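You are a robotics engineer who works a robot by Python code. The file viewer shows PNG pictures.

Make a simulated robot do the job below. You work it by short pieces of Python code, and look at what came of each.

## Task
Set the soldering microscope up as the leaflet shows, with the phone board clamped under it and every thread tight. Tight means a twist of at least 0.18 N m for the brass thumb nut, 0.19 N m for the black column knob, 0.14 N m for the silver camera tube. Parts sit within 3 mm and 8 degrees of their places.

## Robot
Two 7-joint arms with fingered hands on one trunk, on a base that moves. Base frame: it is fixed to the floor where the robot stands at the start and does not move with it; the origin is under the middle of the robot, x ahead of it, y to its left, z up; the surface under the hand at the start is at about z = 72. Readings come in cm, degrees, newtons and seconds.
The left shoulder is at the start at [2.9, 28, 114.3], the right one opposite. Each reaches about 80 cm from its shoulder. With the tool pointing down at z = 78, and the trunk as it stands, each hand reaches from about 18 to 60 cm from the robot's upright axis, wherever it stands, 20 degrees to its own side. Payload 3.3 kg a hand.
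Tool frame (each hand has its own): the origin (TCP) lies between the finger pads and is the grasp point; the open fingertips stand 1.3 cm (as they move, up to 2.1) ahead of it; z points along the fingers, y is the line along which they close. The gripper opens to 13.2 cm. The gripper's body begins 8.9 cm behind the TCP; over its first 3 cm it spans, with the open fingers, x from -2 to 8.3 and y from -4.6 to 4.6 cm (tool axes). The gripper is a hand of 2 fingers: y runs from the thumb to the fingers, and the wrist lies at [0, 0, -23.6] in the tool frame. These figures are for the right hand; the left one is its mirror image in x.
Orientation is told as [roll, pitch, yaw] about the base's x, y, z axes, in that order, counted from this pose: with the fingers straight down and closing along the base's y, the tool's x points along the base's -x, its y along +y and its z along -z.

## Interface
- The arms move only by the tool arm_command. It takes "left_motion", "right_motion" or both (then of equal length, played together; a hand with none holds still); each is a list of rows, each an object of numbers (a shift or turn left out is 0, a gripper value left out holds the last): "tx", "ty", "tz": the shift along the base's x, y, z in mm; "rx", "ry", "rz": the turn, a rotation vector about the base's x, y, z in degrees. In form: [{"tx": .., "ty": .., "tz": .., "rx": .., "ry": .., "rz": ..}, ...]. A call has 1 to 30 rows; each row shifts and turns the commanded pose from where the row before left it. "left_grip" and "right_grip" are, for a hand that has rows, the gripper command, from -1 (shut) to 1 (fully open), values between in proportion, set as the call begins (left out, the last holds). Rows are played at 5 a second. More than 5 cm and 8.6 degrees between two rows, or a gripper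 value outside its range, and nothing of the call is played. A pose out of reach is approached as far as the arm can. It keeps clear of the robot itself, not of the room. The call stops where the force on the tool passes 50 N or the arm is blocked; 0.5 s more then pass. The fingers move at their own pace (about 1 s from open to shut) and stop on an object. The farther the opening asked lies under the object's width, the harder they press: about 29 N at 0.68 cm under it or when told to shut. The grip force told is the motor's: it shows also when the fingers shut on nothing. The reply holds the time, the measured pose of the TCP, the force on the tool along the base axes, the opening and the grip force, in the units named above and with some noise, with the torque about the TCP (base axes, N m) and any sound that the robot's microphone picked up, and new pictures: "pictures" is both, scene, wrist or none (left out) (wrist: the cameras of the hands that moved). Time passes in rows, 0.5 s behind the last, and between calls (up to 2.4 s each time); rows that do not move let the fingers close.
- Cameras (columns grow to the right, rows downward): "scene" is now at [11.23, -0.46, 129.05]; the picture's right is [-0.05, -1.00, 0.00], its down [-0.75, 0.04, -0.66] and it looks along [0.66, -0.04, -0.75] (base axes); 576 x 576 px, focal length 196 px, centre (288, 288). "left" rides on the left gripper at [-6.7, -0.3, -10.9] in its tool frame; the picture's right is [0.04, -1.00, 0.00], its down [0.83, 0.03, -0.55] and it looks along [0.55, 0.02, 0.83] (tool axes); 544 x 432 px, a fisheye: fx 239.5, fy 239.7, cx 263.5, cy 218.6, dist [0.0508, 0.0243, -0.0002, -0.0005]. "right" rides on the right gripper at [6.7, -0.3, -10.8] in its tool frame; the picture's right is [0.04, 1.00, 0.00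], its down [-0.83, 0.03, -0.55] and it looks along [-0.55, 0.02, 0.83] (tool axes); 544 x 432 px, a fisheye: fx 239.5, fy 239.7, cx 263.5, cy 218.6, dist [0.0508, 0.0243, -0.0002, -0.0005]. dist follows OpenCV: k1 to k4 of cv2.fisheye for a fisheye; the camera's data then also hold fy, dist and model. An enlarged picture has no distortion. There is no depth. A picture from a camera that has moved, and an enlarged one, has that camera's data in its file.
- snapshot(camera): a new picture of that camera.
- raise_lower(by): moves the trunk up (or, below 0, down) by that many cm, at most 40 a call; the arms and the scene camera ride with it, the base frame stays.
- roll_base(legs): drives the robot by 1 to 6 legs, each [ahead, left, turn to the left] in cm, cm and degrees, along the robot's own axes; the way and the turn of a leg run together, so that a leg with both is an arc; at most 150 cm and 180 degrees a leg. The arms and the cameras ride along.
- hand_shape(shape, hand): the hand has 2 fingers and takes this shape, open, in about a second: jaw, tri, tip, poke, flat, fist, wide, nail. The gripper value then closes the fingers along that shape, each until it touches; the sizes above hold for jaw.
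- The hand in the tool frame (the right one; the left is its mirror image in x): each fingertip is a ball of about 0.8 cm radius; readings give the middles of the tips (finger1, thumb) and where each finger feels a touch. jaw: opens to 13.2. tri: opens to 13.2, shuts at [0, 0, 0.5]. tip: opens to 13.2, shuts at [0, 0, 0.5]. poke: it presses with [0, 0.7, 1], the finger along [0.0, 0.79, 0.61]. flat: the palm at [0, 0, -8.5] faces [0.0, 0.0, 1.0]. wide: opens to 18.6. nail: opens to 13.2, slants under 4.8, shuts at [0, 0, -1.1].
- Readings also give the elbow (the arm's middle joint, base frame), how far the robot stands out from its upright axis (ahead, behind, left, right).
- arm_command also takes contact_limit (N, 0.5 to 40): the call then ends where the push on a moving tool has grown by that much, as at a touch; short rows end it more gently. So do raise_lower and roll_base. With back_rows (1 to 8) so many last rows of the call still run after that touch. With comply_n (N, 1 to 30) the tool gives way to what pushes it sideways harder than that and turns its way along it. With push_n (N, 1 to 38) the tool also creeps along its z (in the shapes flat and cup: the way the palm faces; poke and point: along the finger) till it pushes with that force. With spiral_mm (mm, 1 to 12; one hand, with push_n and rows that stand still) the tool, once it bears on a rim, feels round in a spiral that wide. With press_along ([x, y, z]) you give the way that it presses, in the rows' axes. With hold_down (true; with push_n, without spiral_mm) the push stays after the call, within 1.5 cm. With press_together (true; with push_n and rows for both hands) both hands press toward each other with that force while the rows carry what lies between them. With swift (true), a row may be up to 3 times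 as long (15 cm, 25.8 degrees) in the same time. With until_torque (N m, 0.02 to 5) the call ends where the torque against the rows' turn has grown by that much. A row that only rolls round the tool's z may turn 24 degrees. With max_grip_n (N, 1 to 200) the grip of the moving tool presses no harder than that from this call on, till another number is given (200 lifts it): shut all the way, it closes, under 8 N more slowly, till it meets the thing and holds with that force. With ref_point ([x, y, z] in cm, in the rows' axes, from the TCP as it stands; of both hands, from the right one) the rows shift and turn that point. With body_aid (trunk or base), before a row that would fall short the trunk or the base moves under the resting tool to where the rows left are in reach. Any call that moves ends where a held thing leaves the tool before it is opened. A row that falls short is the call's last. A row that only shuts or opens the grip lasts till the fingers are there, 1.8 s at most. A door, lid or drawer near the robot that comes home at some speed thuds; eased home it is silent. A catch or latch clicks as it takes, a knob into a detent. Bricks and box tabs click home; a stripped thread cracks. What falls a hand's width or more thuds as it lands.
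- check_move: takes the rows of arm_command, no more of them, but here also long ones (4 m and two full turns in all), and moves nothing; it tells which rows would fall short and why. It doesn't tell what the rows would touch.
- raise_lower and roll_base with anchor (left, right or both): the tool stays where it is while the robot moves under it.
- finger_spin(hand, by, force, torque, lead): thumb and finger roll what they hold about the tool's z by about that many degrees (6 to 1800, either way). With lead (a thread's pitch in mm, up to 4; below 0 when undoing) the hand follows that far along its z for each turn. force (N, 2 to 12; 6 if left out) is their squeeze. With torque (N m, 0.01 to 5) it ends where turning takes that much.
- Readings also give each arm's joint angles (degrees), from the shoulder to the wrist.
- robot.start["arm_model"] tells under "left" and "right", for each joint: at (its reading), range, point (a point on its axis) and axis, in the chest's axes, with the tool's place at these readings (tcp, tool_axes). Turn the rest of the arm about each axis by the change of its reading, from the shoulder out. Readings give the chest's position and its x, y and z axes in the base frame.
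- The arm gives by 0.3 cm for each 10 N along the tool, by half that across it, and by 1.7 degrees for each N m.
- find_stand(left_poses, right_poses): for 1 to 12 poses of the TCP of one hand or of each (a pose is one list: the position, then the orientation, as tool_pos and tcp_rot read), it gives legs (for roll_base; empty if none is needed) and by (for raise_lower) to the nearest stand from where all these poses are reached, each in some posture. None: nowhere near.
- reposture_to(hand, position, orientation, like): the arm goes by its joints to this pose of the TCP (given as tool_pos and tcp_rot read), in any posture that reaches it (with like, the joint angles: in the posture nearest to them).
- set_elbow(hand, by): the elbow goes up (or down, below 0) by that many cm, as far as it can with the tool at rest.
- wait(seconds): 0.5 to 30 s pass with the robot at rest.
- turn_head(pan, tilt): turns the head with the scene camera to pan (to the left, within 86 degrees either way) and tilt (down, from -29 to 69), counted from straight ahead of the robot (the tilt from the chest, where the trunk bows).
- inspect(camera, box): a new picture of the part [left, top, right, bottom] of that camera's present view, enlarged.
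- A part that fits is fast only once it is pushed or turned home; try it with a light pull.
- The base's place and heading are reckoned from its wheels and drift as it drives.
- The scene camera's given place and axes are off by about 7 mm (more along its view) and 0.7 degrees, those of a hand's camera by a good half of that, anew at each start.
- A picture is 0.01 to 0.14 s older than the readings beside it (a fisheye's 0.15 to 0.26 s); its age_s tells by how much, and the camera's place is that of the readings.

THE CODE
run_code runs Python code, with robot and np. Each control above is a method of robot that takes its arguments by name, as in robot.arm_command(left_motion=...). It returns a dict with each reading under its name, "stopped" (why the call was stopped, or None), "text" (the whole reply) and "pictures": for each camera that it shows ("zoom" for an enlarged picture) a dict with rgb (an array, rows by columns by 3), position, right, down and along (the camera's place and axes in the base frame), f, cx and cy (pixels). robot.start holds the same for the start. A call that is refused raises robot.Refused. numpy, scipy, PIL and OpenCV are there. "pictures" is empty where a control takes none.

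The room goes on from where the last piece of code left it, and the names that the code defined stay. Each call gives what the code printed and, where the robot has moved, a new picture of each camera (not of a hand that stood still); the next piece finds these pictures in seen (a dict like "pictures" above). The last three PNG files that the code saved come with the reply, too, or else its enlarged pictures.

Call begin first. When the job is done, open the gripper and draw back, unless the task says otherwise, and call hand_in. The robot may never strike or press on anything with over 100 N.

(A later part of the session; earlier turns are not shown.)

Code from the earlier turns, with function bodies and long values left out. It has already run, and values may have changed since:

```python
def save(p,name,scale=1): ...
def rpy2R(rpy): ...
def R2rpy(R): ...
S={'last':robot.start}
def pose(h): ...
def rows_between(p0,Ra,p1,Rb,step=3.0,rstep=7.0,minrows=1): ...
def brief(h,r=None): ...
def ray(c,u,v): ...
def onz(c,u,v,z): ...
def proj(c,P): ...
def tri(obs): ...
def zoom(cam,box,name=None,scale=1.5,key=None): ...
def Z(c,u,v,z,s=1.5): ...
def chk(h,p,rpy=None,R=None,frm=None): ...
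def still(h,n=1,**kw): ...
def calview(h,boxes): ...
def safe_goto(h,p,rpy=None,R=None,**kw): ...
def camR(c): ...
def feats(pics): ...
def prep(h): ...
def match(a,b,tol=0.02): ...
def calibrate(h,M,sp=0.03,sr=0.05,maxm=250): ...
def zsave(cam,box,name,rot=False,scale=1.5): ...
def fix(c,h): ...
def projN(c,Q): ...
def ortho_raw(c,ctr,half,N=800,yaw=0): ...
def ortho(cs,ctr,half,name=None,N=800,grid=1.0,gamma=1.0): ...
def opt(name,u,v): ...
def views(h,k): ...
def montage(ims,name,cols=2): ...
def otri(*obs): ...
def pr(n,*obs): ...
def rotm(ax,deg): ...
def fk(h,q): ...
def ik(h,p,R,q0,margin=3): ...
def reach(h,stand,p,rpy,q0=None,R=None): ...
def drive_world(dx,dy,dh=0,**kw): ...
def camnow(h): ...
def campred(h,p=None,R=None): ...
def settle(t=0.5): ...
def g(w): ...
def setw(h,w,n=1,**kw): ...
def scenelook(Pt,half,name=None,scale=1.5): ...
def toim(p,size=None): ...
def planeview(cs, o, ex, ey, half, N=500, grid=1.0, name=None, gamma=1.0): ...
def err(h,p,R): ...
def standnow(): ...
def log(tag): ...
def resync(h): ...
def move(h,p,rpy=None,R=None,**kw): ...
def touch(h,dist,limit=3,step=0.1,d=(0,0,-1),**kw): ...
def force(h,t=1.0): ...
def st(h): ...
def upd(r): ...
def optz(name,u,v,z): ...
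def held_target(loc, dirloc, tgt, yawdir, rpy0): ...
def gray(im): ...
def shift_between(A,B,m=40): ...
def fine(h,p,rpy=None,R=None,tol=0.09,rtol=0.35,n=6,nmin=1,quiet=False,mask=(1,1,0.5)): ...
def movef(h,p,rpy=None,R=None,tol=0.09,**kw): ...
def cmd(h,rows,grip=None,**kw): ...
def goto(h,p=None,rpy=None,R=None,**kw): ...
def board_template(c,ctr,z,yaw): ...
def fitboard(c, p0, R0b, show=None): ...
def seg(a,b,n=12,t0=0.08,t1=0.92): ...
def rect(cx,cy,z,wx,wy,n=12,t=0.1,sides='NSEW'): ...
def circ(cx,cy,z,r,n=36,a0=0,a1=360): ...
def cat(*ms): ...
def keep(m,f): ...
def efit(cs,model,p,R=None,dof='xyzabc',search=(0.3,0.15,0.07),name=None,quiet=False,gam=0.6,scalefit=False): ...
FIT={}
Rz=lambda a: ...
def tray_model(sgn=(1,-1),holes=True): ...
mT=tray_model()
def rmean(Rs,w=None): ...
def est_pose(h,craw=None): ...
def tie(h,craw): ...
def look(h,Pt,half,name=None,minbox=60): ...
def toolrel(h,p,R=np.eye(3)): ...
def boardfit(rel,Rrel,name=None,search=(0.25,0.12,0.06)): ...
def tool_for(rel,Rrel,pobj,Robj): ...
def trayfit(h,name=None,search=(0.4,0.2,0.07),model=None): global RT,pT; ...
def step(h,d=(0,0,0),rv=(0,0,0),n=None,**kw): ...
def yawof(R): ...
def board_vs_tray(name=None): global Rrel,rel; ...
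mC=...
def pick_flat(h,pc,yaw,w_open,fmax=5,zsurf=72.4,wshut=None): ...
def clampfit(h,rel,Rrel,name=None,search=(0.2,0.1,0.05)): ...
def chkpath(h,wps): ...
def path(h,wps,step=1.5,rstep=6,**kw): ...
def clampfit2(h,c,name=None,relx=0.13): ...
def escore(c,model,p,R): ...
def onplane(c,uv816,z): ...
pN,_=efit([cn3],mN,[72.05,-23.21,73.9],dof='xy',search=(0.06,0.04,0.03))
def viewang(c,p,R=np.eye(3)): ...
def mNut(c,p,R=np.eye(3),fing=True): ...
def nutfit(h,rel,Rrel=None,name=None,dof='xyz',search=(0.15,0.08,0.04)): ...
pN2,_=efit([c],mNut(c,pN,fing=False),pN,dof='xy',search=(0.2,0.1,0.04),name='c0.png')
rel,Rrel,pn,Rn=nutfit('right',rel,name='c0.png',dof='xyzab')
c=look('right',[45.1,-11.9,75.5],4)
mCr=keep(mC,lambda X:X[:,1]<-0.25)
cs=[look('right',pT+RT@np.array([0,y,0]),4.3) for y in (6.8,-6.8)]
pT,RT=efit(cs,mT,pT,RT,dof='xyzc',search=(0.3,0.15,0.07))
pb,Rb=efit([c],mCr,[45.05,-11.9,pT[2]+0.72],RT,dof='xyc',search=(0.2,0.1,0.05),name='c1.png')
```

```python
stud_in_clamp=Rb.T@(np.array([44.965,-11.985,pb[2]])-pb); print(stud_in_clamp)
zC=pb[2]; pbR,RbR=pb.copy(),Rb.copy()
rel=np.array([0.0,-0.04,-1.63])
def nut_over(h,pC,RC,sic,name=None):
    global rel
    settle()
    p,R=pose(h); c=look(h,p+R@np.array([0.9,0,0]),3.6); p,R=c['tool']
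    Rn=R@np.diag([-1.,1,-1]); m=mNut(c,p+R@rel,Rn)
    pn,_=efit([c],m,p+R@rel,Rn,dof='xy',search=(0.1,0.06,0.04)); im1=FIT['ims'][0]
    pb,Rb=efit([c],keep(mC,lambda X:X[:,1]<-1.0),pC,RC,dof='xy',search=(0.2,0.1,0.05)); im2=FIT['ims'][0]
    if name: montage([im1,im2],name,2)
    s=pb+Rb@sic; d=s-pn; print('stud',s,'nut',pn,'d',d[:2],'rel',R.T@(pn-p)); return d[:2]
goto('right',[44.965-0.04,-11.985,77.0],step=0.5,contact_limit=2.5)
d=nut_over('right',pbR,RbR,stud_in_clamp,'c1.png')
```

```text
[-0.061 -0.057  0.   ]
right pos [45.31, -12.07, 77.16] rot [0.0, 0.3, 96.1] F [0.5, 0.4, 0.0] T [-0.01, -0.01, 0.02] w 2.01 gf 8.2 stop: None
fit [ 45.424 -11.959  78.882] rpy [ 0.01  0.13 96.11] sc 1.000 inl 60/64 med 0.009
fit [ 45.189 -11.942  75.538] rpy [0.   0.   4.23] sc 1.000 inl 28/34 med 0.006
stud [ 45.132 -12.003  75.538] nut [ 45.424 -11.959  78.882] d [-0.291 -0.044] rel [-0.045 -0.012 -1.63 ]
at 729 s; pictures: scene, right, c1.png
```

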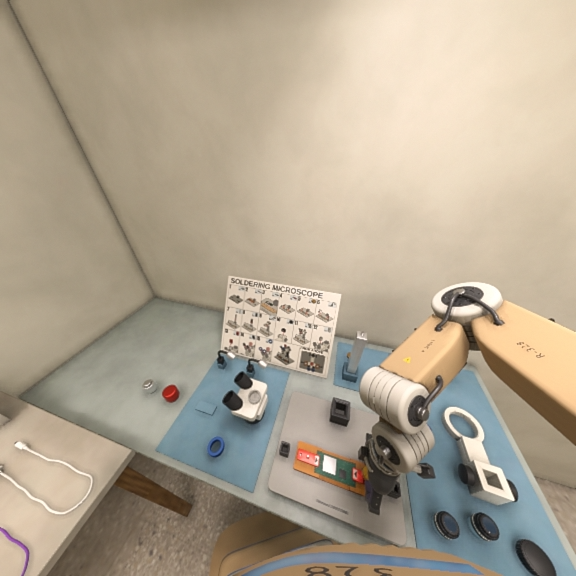

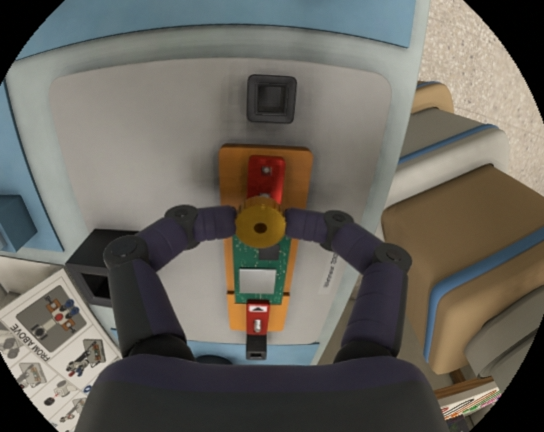

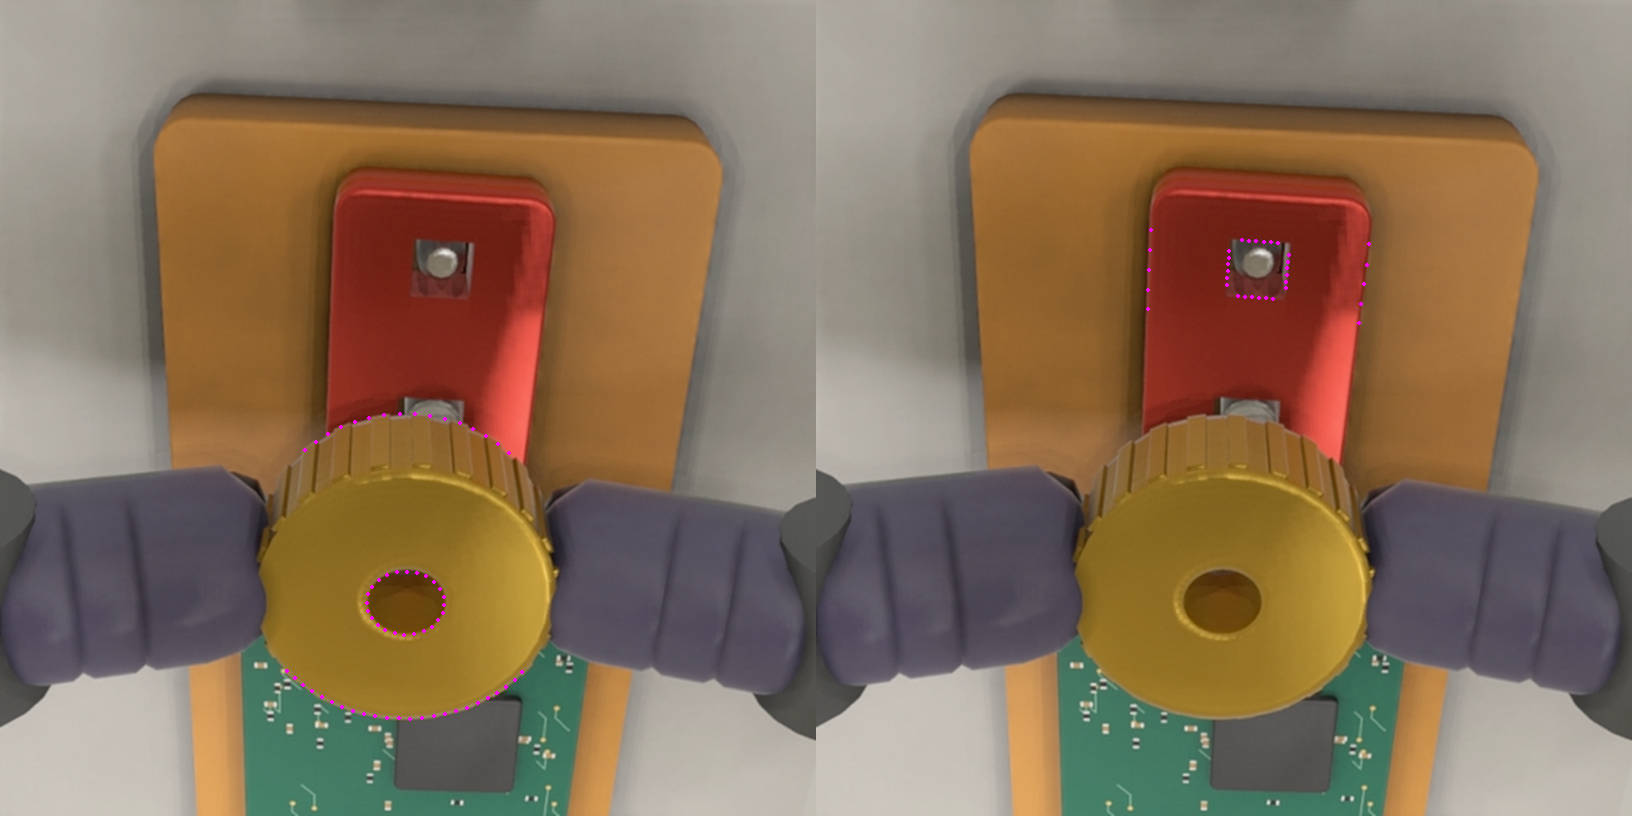

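```python
cmd('right',[dict(tx=float(d[0]*10),ty=float(d[1]*10),tz=-2.0),dict(tx=0)],contact_limit=3); st('right')
d=nut_over('right',pbR+np.array([0.1,0,0]),RbR,stud_in_clamp,'c1.png'); print(S['last']['right_joint angles'])
```

```text
right pos [45.23, -12.07, 76.87] rot [0.0, 0.1, 96.2] F [-0.2, 0.0, -1.1] T [0.01, -0.01, -0.01] w 2.01 gf 7.8 stop: None
   tips [[-0.03, 1.66, -1.16], [0.09, -2.01, -1.21]] touch [[0.05, 1.17, -1.15], [0.0, -1.4, -1.24]] sound None
fit [ 45.255 -11.944  78.622] rpy [ 0.01  0.12 96.09] sc 1.000 inl 61/64 med 0.009
fit [ 45.27  -11.952  75.538] rpy [0.   0.   4.23] sc 1.000 inl 28/34 med 0.007
stud [ 45.213 -12.014  75.538] nut [ 45.255 -11.944  78.622] d [-0.043 -0.07 ] rel [-0.046 -0.014 -1.63 ]
[80.5, 24.3, -122.1, 135.0, -69.7, -32.4, 45.8]
at 730 s; pictures: scene, c1.png
```

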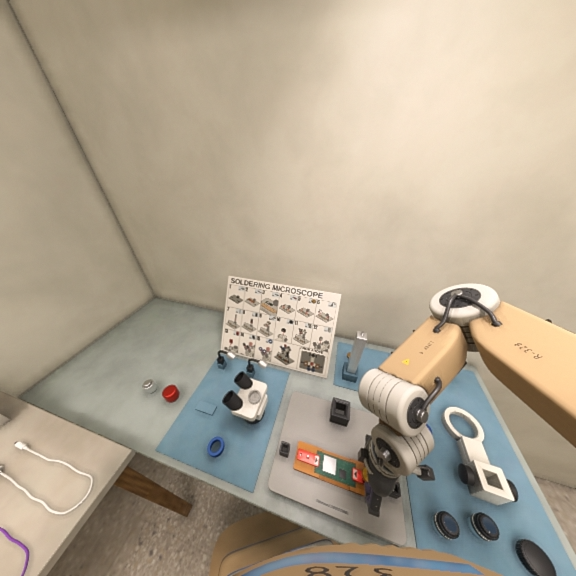

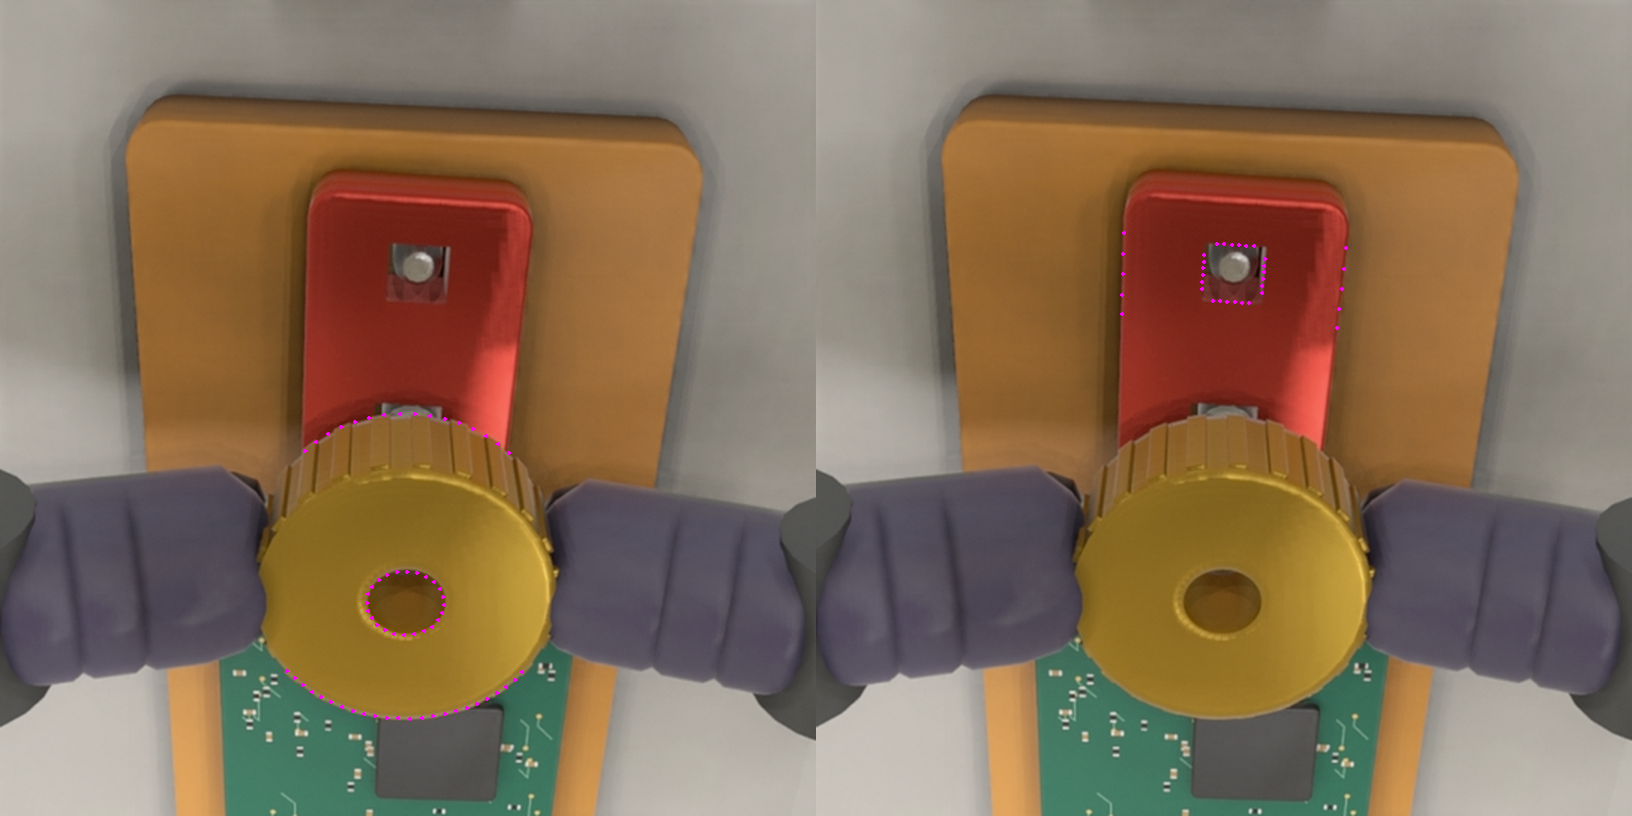

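```python
r=cmd('right',[dict(tx=-0.3,ty=-0.4,tz=-1.0)]+[dict(tz=-0.7)]*20,contact_limit=2.5); st('right')
d=nut_over('right',pbR+np.array([0.2,0,0]),RbR,stud_in_clamp,'c1.png'); print(force('right'))
rel2,Rrel,pn,Rn=nutfit('right',rel,name='c0.png',dof='xyzab')
```

```text
right pos [44.86, -12.08, 76.45] rot [0.0, 0.1, 96.2] F [0.5, 0.4, 0.9] T [-0.03, 0.02, 0.0] w 2.06 gf 7.7 stop: stopped in row 12 (right hand): the force on the tool changed by as much as was asked; the commanded pose now lies on the row's line, as far along as the tool got
   tips [[-0.03, 1.66, -1.16], [-0.03, -1.98, -1.35]] touch [[0.02, 1.07, -1.12], [-0.03, -1.39, -1.17]] sound None
fit [ 44.9   -11.981  78.053] rpy [ 0.02  0.14 96.16] sc 1.000 inl 57/64 med 0.008
fit [ 45.192 -11.952  75.538] rpy [0.   0.   4.23] sc 1.000 inl 29/34 med 0.006
stud [ 45.135 -12.014  75.538] nut [ 44.9   -11.981  78.053] d [ 0.235 -0.032] rel [-0.072  0.001 -1.63 ]
(array([-0.7, -0.9, -0.1]), array([ 0.03, -0.02, -0.03]))
fit [ 44.897 -12.035  78.114] rpy [-2.4  -0.66 96.17] sc 1.000 inl 64/64 med 0.002
   rel [-0.022  0.009 -1.691] axis [-0.04  -0.016  0.999]
at 735 s; pictures: scene, right, c1.png, c0.png
```

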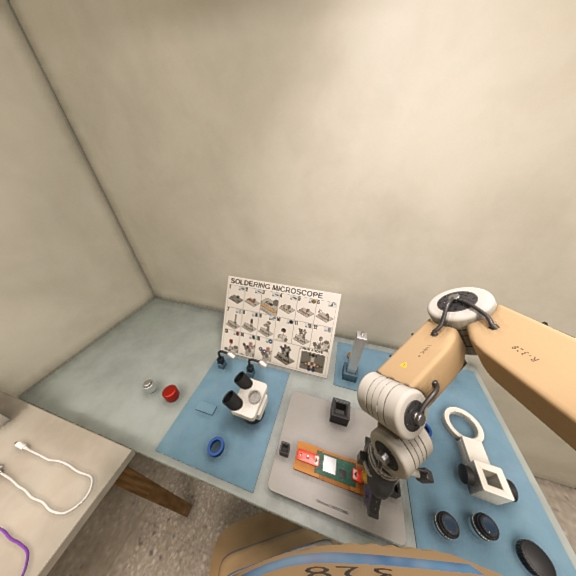

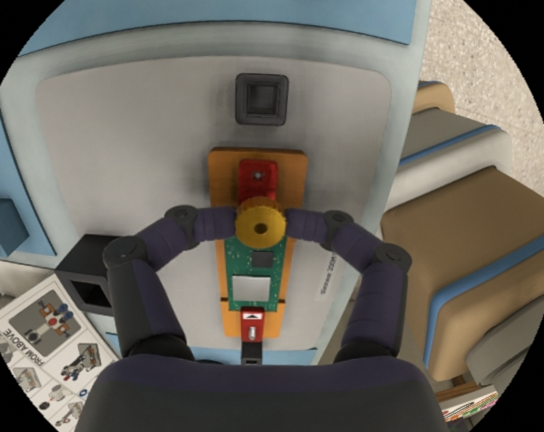

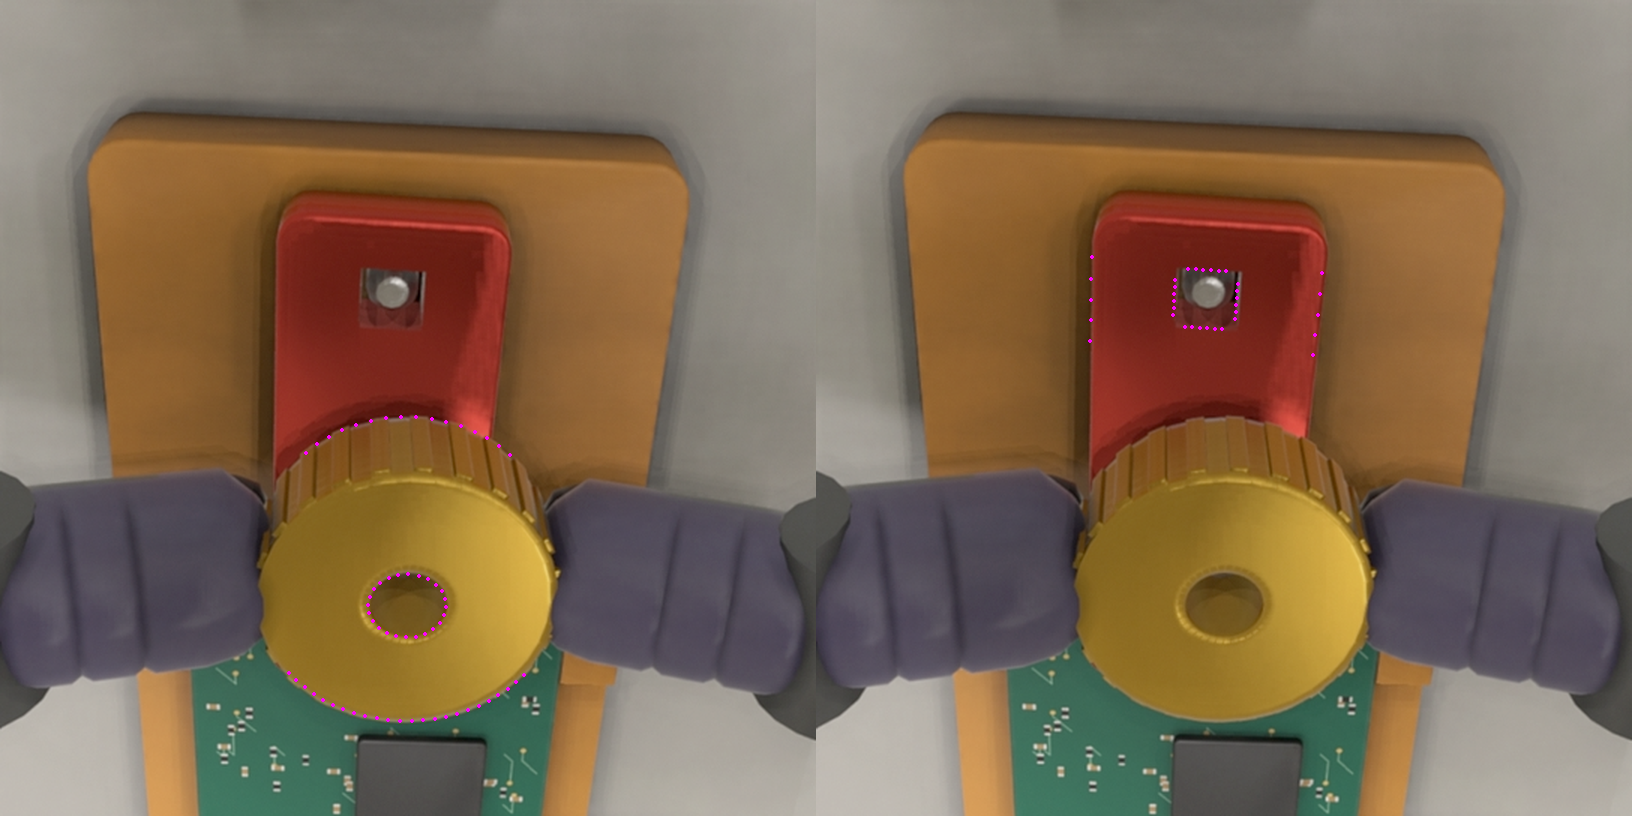

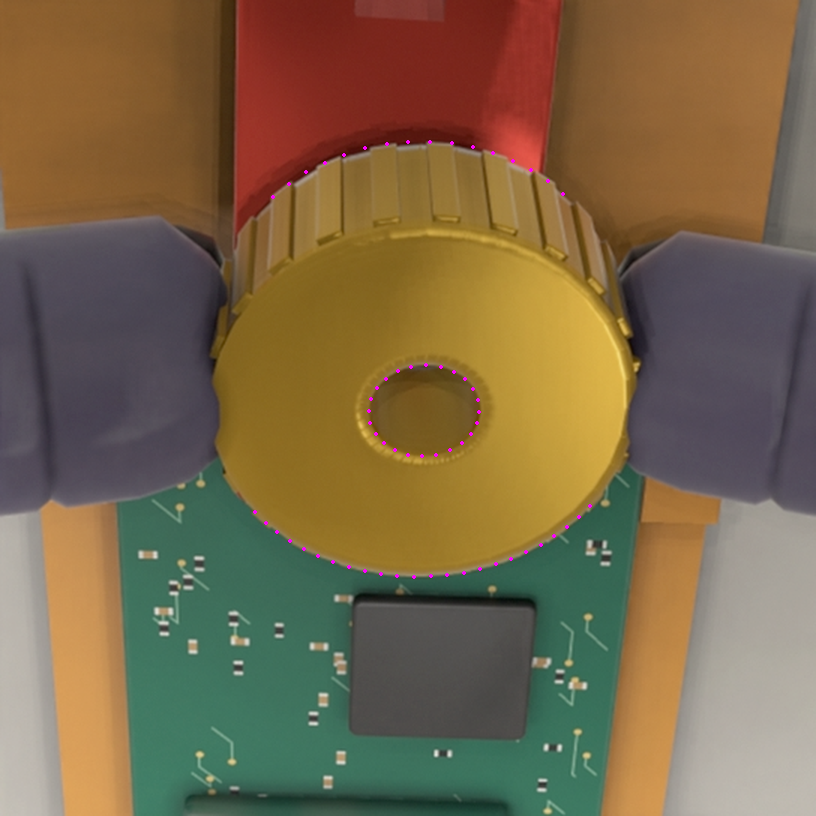

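```python
cmd('right',[dict(tx=1.0,tz=1.0),dict(tx=1.1,ty=-0.1),dict(tx=0)]); st('right')
d=nut_over('right',pbR+np.array([0.2,0,0]),RbR,stud_in_clamp)
if np.linalg.norm(d)<0.1:
    r=cmd('right',[dict(tz=-0.6)]*12,contact_limit=2.5); st('right')
    d=nut_over('right',pbR+np.array([0.2,0,0]),RbR,stud_in_clamp,'c1.png'); print(force('right'))
    rel2,Rrel,pn,Rn=nutfit('right',rel,dof='xyzab')
```

```text
right pos [45.01, -12.05, 76.41] rot [0.0, 0.1, 96.2] F [0.1, -0.3, -1.1] T [0.0, -0.01, -0.01] w 2.05 gf 7.7 stop: None
   tips [[0.04, 1.75, -1.12], [0.0, -2.07, -1.18]] touch [[0.03, 1.06, -1.08], [0.02, -1.39, -1.2]] sound None
fit [ 45.149 -12.008  78.071] rpy [-0.02  0.12 96.18] sc 1.000 inl 63/64 med 0.008
fit [ 45.177 -11.943  75.538] rpy [0.   0.   4.23] sc 1.000 inl 26/34 med 0.009
stud [ 45.12  -12.005  75.538] nut [ 45.149 -12.008  78.071] d [-0.029  0.004] rel [-0.046 -0.06  -1.63 ]
right pos [45.11, -11.99, 75.83] rot [0.0, 0.1, 96.2] F [-3.1, -0.5, -0.7] T [-0.01, 0.0, 0.01] w 1.95 gf 7.8 stop: stopped in row 12 (right hand): the force on the tool changed by as much as was asked; the commanded pose now lies on the row's line, as far along as the tool got
   tips [[0.06, 1.7, -1.12], [0.02, -2.06, -1.14]] touch [[-0.01, 1.2, -1.12], [-0.06, -1.33, -1.2]] sound None
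fit [ 45.116 -12.002  77.498] rpy [ 0.01  0.13 96.2 ] sc 1.000 inl 64/64 med 0.007
fit [ 45.127 -12.008  75.538] rpy [0.   0.   4.23] sc 1.000 inl 30/34 med 0.005
stud [ 45.07  -12.07   75.538] nut [ 45.116 -12.002  77.498] d [-0.046 -0.067] rel [-0.004  0.052 -1.63 ]
(array([-3.1, -0.2, -1.1]), array([-0.06,  0.  ,  0.02]))
fit [ 45.108 -12.007  77.488] rpy [-0.19 -1.11 96.2 ] sc 1.000 inl 64/64 med 0.003
   rel [-0.    0.06 -1.62] axis [-0.001 -0.02   1.   ]
at 741 s; pictures: scene, right, c1.png
```

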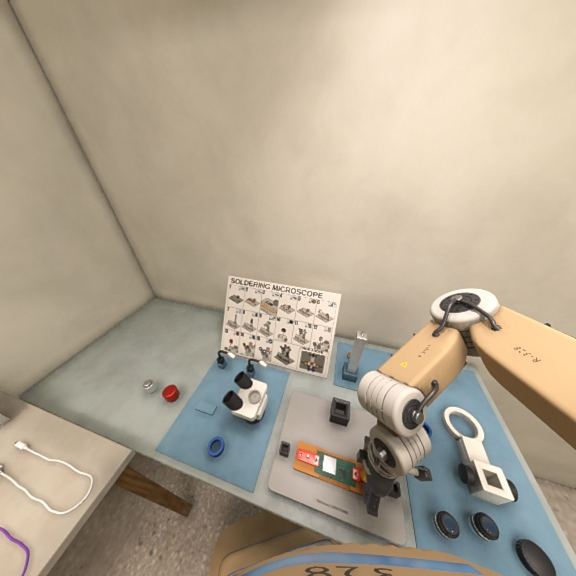

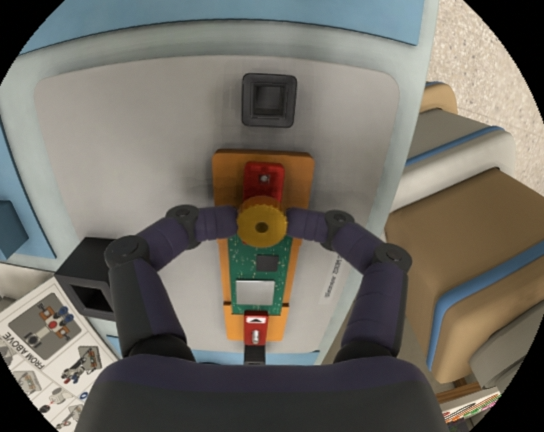

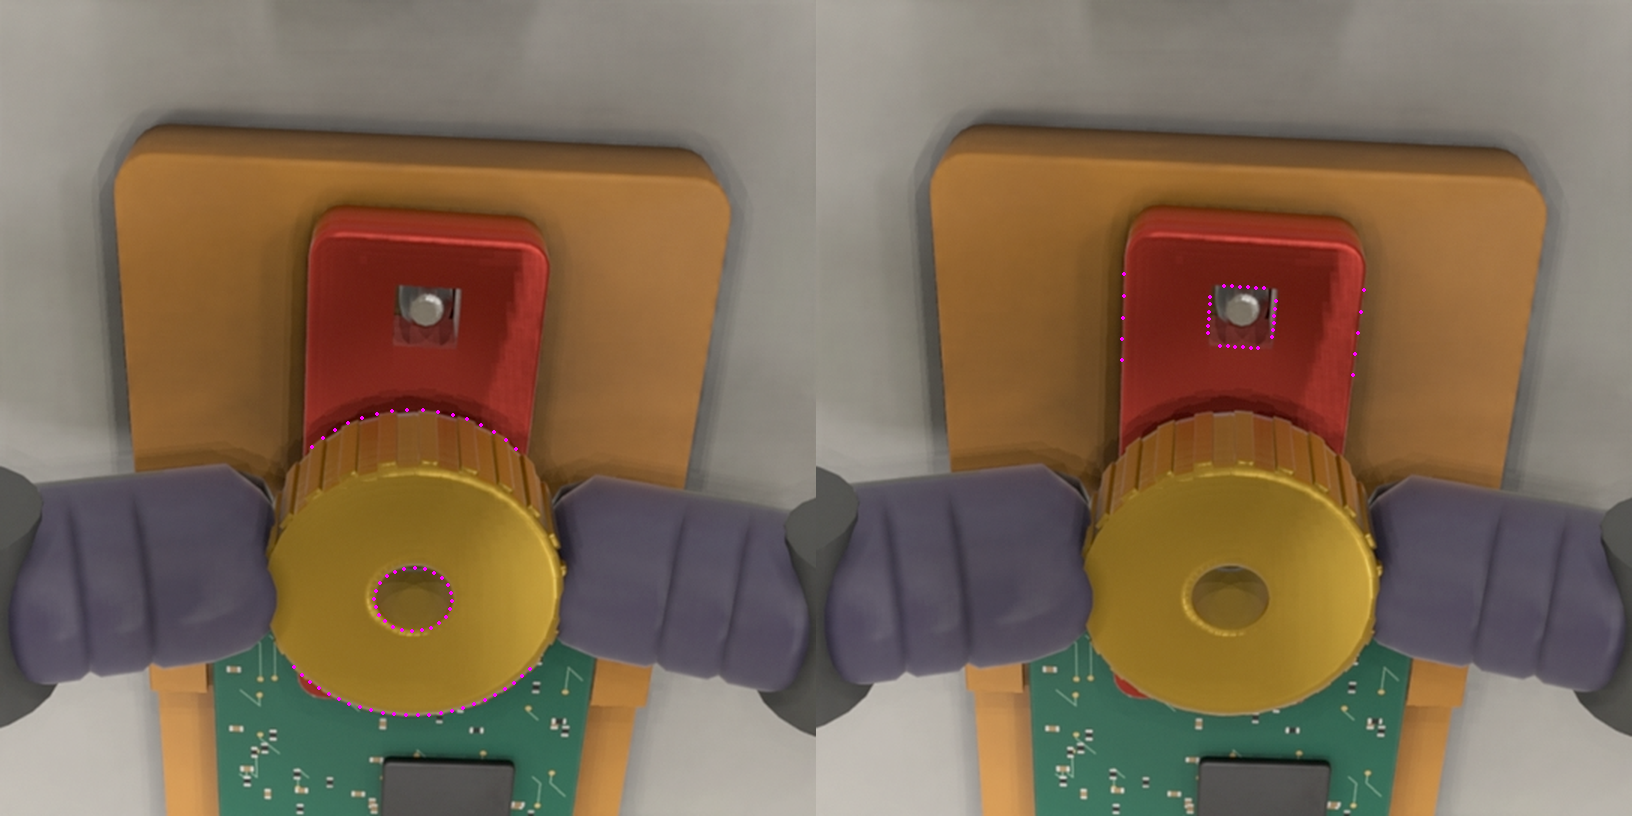

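```python
cmd('right',[dict(tx=-0.9,ty=-0.1),dict(tx=0)]); print(force('right'))
r=still('right',6,push_n=2.5); st('right'); print(force('right'))
rel2,Rrel,pn,Rn=nutfit('right',rel,dof='xyzab',name='c1.png')
```

```text
(array([-0.5, -0.3, -1. ]), array([-0.02,  0.01, -0.04]))
right pos [45.08, -12.06, 75.63] rot [0.0, 0.1, 96.2] F [0.0, -0.2, 1.6] T [-0.02, 0.03, 0.0] w 1.99 gf 7.5 stop: None
   tips [[0.06, 1.7, -1.12], [0.02, -2.06, -1.14]] touch [[0.05, 1.06, -1.11], [0.0, -1.4, -1.1]] sound None
(array([0. , 0.2, 2.4]), array([-0.02, -0.03,  0.02]))
fit [ 45.134 -12.015  77.327] rpy [-0.04 -0.41 96.19] sc 1.000 inl 64/64 med 0.002
   rel [-0.022 -0.016 -1.682] axis [ 0.    -0.007  1.   ]
at 745 s; pictures: scene, c1.png
```

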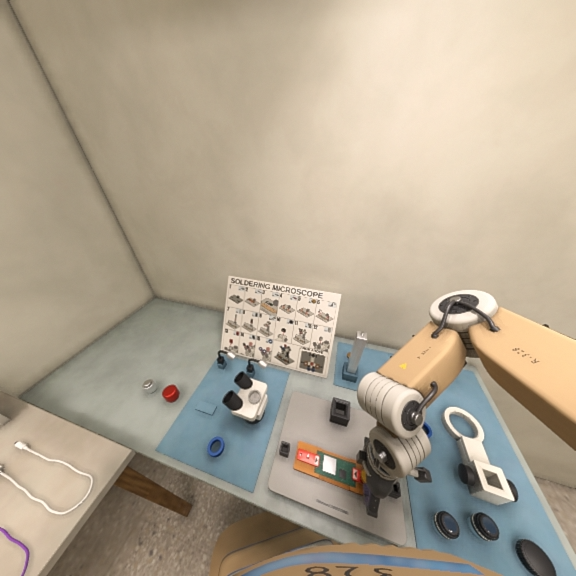

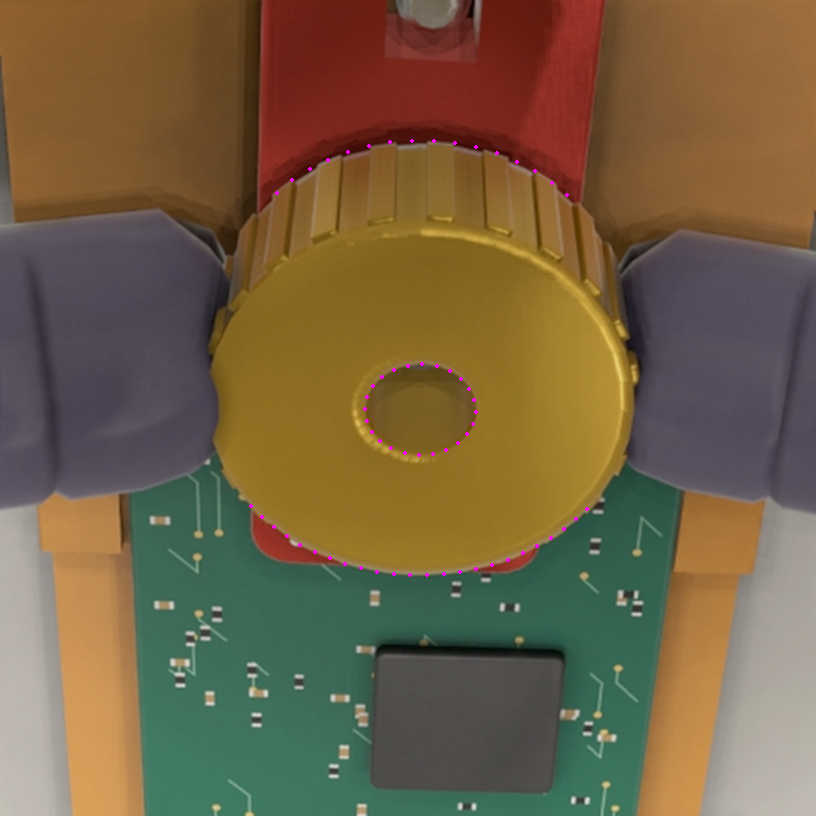

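```python
r=upd(robot.finger_spin(hand='right',by=360,force=6,torque=0.1,lead=1.0)); print(r['text']); resync('right'); settle()
rel2,Rrel,pn,Rn=nutfit('right',rel,dof='xyzab',name='c1.png')
```

```text
time_s: 771.1
left_tool_pos: [13.56, 41.87, 95.01]
left_tcp_rot: [-0.1, -0.1, 141.6]
left_contact_force: [-0.2, 1.2, 0.1]
left_mean force: [-0.06, 0.07, 0.09]
left_ft_torque: [-0.01, 0.01, -0.02]
left_gripper_width: 3.49
left_grasp_force: 0.1
left_shape: nail
left_fingertips: [[0.0, 2.46, -1.07], [0.02, -2.65, -1.1]]
left_joint angles: [151.6, 73.4, -144.8, 142.0, -81.1, 12.0, -10.7]
left_elbow: [-6.21, 46.28, 128.12]
right_tool_pos: [45.09, -12.07, 75.64]
right_tcp_rot: [-0.2, -0.2, 95.6]
right_contact_force: [-0.2, -0.2, 0.9]
right_mean force: [0.49, 0.17, 0.19]
right_ft_torque: [0.01, 0.0, -0.01]
right_gripper_width: 2.84
right_grasp_force: 0.2
right_shape: nail
right_fingertips: [[0.02, 2.27, -1.0], [-0.01, -2.38, -1.11]]
right_joint angles: [65.7, 30.2, -106.0, 132.1, -83.7, -36.2, 41.8]
right_elbow: [61.07, -23.48, 108.56]
trunk travel left (down, up): [-48.8, 27.2]
robot x, y, heading: [17.26, -5.05, 34.3]
stands out: [33.5, 30.3, 62.5, 46.6]
chest position: [17.77, -4.32, 120.6]
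chest axes: [[0.8259, 0.5633, -0.0252], [-0.5635, 0.8261, -0.001], [0.0203, 0.015, 0.9997]]
head pan, tilt: [-12.0, 35.1]
fingers rolled: 360.0
strokes: 4
fit [ 45.101 -11.958  77.328] rpy [ 0.26 -0.42 95.6 ] sc 1.000 inl 64/64 med 0.002
   rel [-0.086  0.024 -1.683] axis [ 0.005 -0.007  1.   ]
at 772 s; pictures: scene, right, c1.png
```

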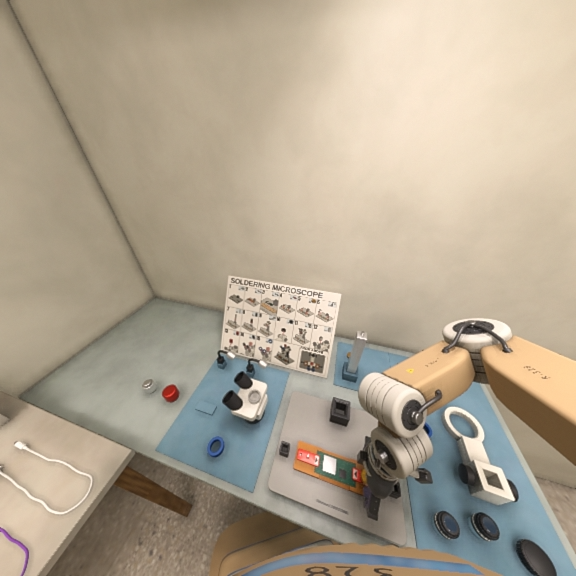

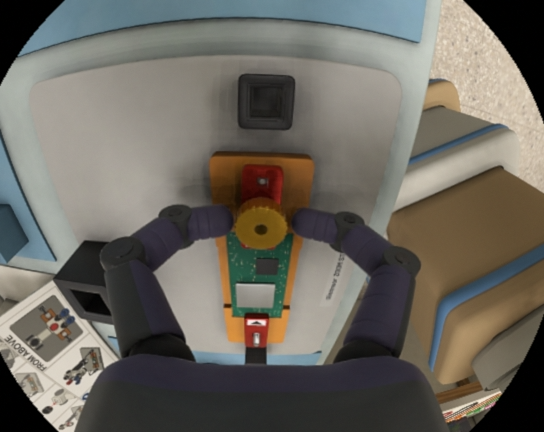

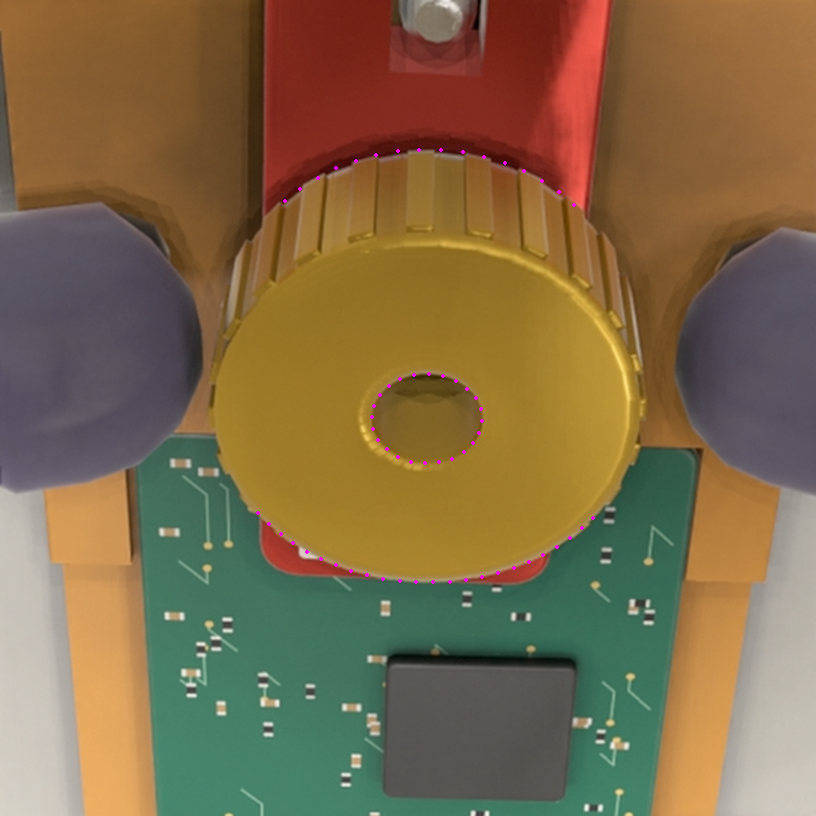

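```python
def nut_height(h,pC,RC,sic,z0,name=None):
    settle()
    c=look(h,np.array([pC[0],pC[1],z0-0.8]),3.6)
    pb,Rb=efit([c],keep(mC,lambda X:X[:,1]<-1.45),pC,RC,dof='xy',search=(0.25,0.1,0.05),quiet=True); im2=FIT['ims'][0]
    s=pb+Rb@sic; p0=np.array([s[0],s[1],z0])
    pn,_=efit([c],mNut(c,p0),p0,dof='xz',search=(0.2,0.1,0.04),quiet=True); im1=FIT['ims'][0]
    if name: montage([im1,im2],name,2)
    print('nut top over clamp %.3f'%(pn[2]-pb[2]),'nut',pn,'rel',toolrel(h,pn)[0]); return pn
pbR=np.array([45.15,-11.96,75.538])
pn=nut_height('right',pbR,RbR,stud_in_clamp,77.25)
r=upd(robot.set_elbow(hand='right',by=5)); print(r['right_joint angles'],r['right_tool_pos']); resync('right')
r=upd(robot.finger_spin(hand='right',by=1080,force=6,torque=0.1,lead=1.0)); print(r['text'][-200:],r['stopped'],r['time_s']); resync('right'); st('right')
pn=nut_height('right',pbR,RbR,stud_in_clamp,77.05,'c1.png')
```

```text
nut top over clamp 1.851 nut [ 45.109 -12.     77.389] rel [-0.044  0.019 -1.744]
[79.5, 24.1, -124.8, 132.9, -66.2, -35.0, 43.5] [45.09, -12.06, 75.64]
6.3]
chest position: [17.88, -4.22, 120.49]
chest axes: [[0.8259, 0.5633, -0.0254], [-0.5635, 0.8261, -0.001], [0.0204, 0.0152, 0.9997]]
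head pan, tilt: [-12.0, 35.1]
fingers rolled: 1080.0
strokes: 8 None 840.4
right pos [45.23, -12.06, 75.19] rot [-0.6, -0.1, 94.8] F [-0.1, -1.1, 0.5] T [-0.02, 0.02, -0.02] w 2.83 gf 0.1 stop: None
   tips [[0.02, 2.27, -1.0], [-0.01, -2.48, -1.19]] touch None sound None
nut top over clamp 1.498 nut [ 45.162 -12.126  77.036] rel [ 0.079  0.086 -1.828]
at 841 s; pictures: scene, c1.png
```

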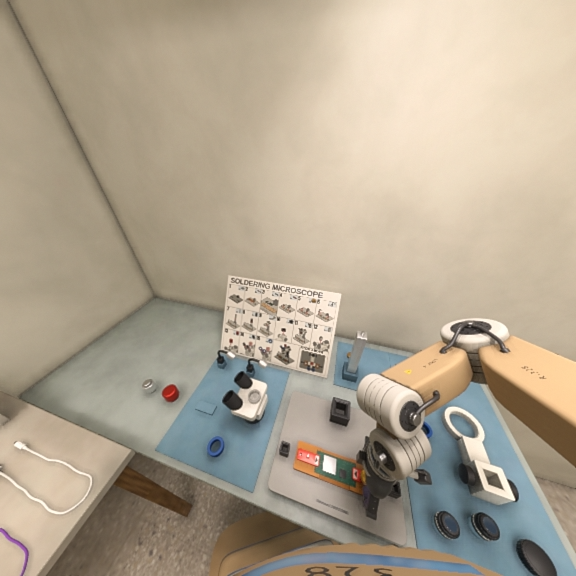

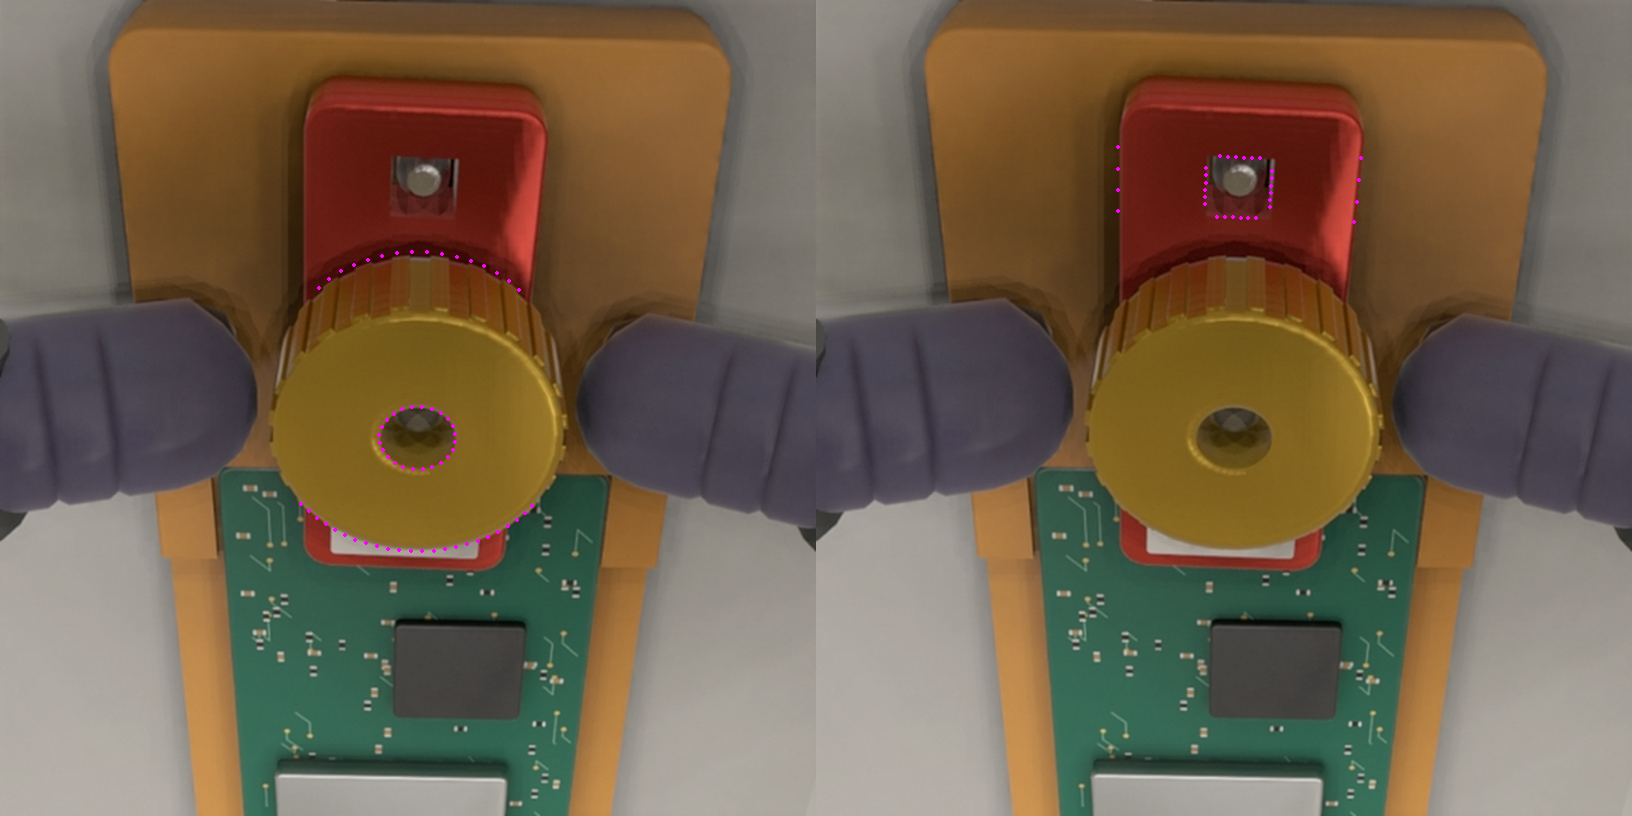

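```python
def tq(h,n=4):
    v=[];f=[]
    for i in range(n):
        r=settle(0.5); v.append(r[h+'_ft_torque']); f.append(r[h+'_contact_force'])
    return np.mean(v,0),np.mean(f,0)
ctr=np.array([pn[0],pn[1]+0.04,75.5])
goto('right',ctr,rpy=[0,0,95],step=0.2,grip=g(3.3))
r=upd(robot.set_elbow(hand='right',by=5)); print(r['right_joint angles'])
goto('right',ctr,rpy=[0,0,186],rstep=8,contact_limit=3); fine('right',ctr,rpy=[0,0,186]); settle()
print(S['last']['right_joint angles'])
rel2,Rrel,pn2,Rn=nutfit('right',np.array([0,0,-1.55]),dof='xy',name='c1.png')
print(tq('right'))
```

```text
right pos [45.13, -11.96, 75.56] rot [-0.2, 0.2, 94.7] F [-0.1, -1.4, 0.0] T [0.03, 0.01, -0.02] w 3.21 gf 0.2 stop: None
[82.2, 21.7, -129.0, 132.1, -61.8, -34.0, 44.5]
right pos [44.91, -12.04, 75.59] rot [-0.1, -0.6, -173.9] F [-0.3, 0.3, 0.1] T [0.01, -0.01, -0.01] w 3.21 gf 0.0 stop: None
fine 1 [-0.008  0.064 -0.04 ] [-0.188 -0.121 -0.1  ] F [0.3, -0.2, -0.5]
[80.1, 24.4, -125.6, 132.5, -64.8, -34.3, -48.2]
fit [ 45.239 -12.084  77.085] rpy [  -0.14   -0.05 -173.96] sc 1.000 inl 47/64 med 0.014
   rel [ 0.029  0.02  -1.55 ] axis [ 0.001 -0.002  1.   ]
(array([-0.015,  0.   , -0.003]), array([-0.4 , -0.25, -0.1 ]))
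at 849 s; pictures: scene, right, c1.png
```

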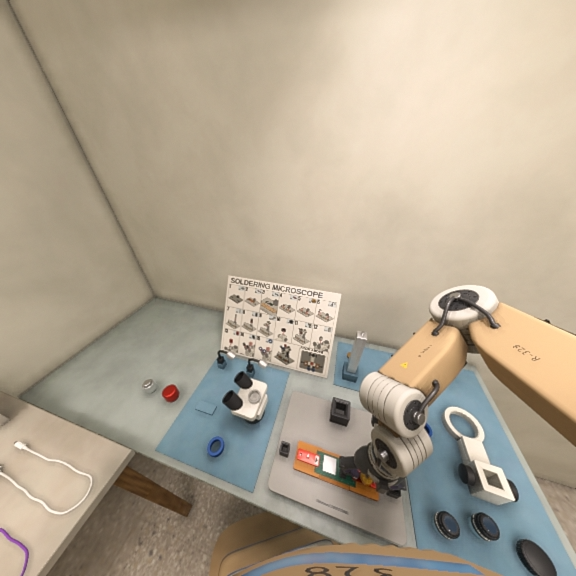

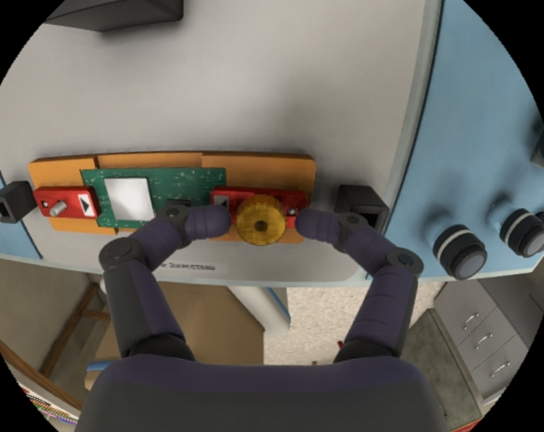

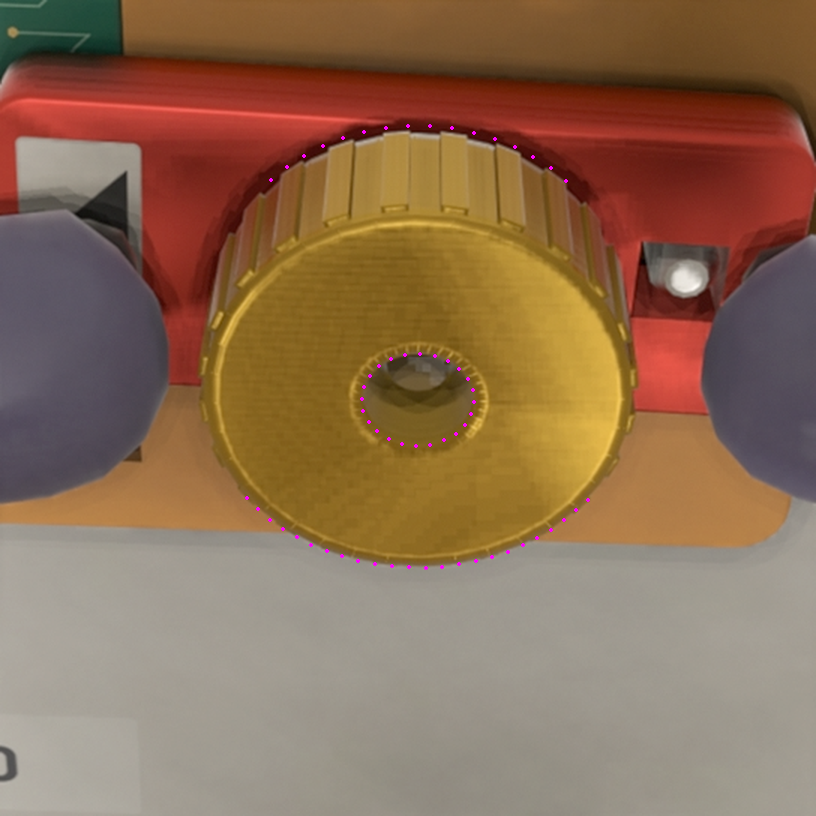

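```python
cmd('right',[dict(tx=0)]*3,grip=-1,max_grip_n=18); st('right'); T0,F0=tq('right'); print(T0,F0)
def turn(h,deg,per,ut):
    n=int(round(deg/per)); r=None
    while n>0:
        m=min(n,30); n-=m
        r=cmd(h,[dict(rz=-per)]*m,until_torque=ut)
        print('  yaw',r[h+'_tcp_rot'],'T',r[h+'_ft_torque'],'F',r[h+'_contact_force'],'w',r[h+'_gripper_width'],'j7',r[h+'_joint angles'][6])
        if r['stopped']: break
    return r
r=turn('right',180,3,0.12); print(tq('right',3)); st('right')
```

```text
right pos [45.17, -12.18, 75.5] rot [-0.2, -0.1, -173.9] F [0.9, -0.2, 0.3] T [0.02, -0.01, 0.05] w 1.96 gf 15.3 stop: None
   tips [[-0.01, 1.74, -1.16], [0.07, -2.06, -1.17]] touch [[-0.13, 1.13, -1.1], [0.08, -1.36, -1.14]] sound None
[-0.017 -0.007  0.01 ] [ 0.525  0.25  -0.05 ]
  yaw [0.0, 0.4, 96.2] T [0.02, 0.01, 0.07] F [-4.6, -4.8, 0.3] w 1.87 j7 41.5
STOPPED: stopped in row 22 (right hand): the torque grew by the amount asked; the commanded pose is now the measured one
  yaw [-0.4, 0.6, 34.7] T [-0.01, -0.04, 0.08] F [-4.7, -1.3, -0.7] w 1.87 j7 104.6
(array([ 0.013, -0.03 ,  0.107]), array([-4.433, -0.8  , -0.3  ]))
right pos [44.63, -12.38, 75.5] rot [-0.3, 0.5, 34.7] F [-4.1, -0.7, -0.2] T [0.03, -0.02, 0.08] w 1.86 gf 18.3 stop: None
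   tips [[0.07, 1.62, -1.27], [0.02, -1.8, -1.18]] touch [[-0.14, 1.12, -1.2], [-0.06, -1.23, -1.22]] sound None
at 868 s; pictures: scene, right
```

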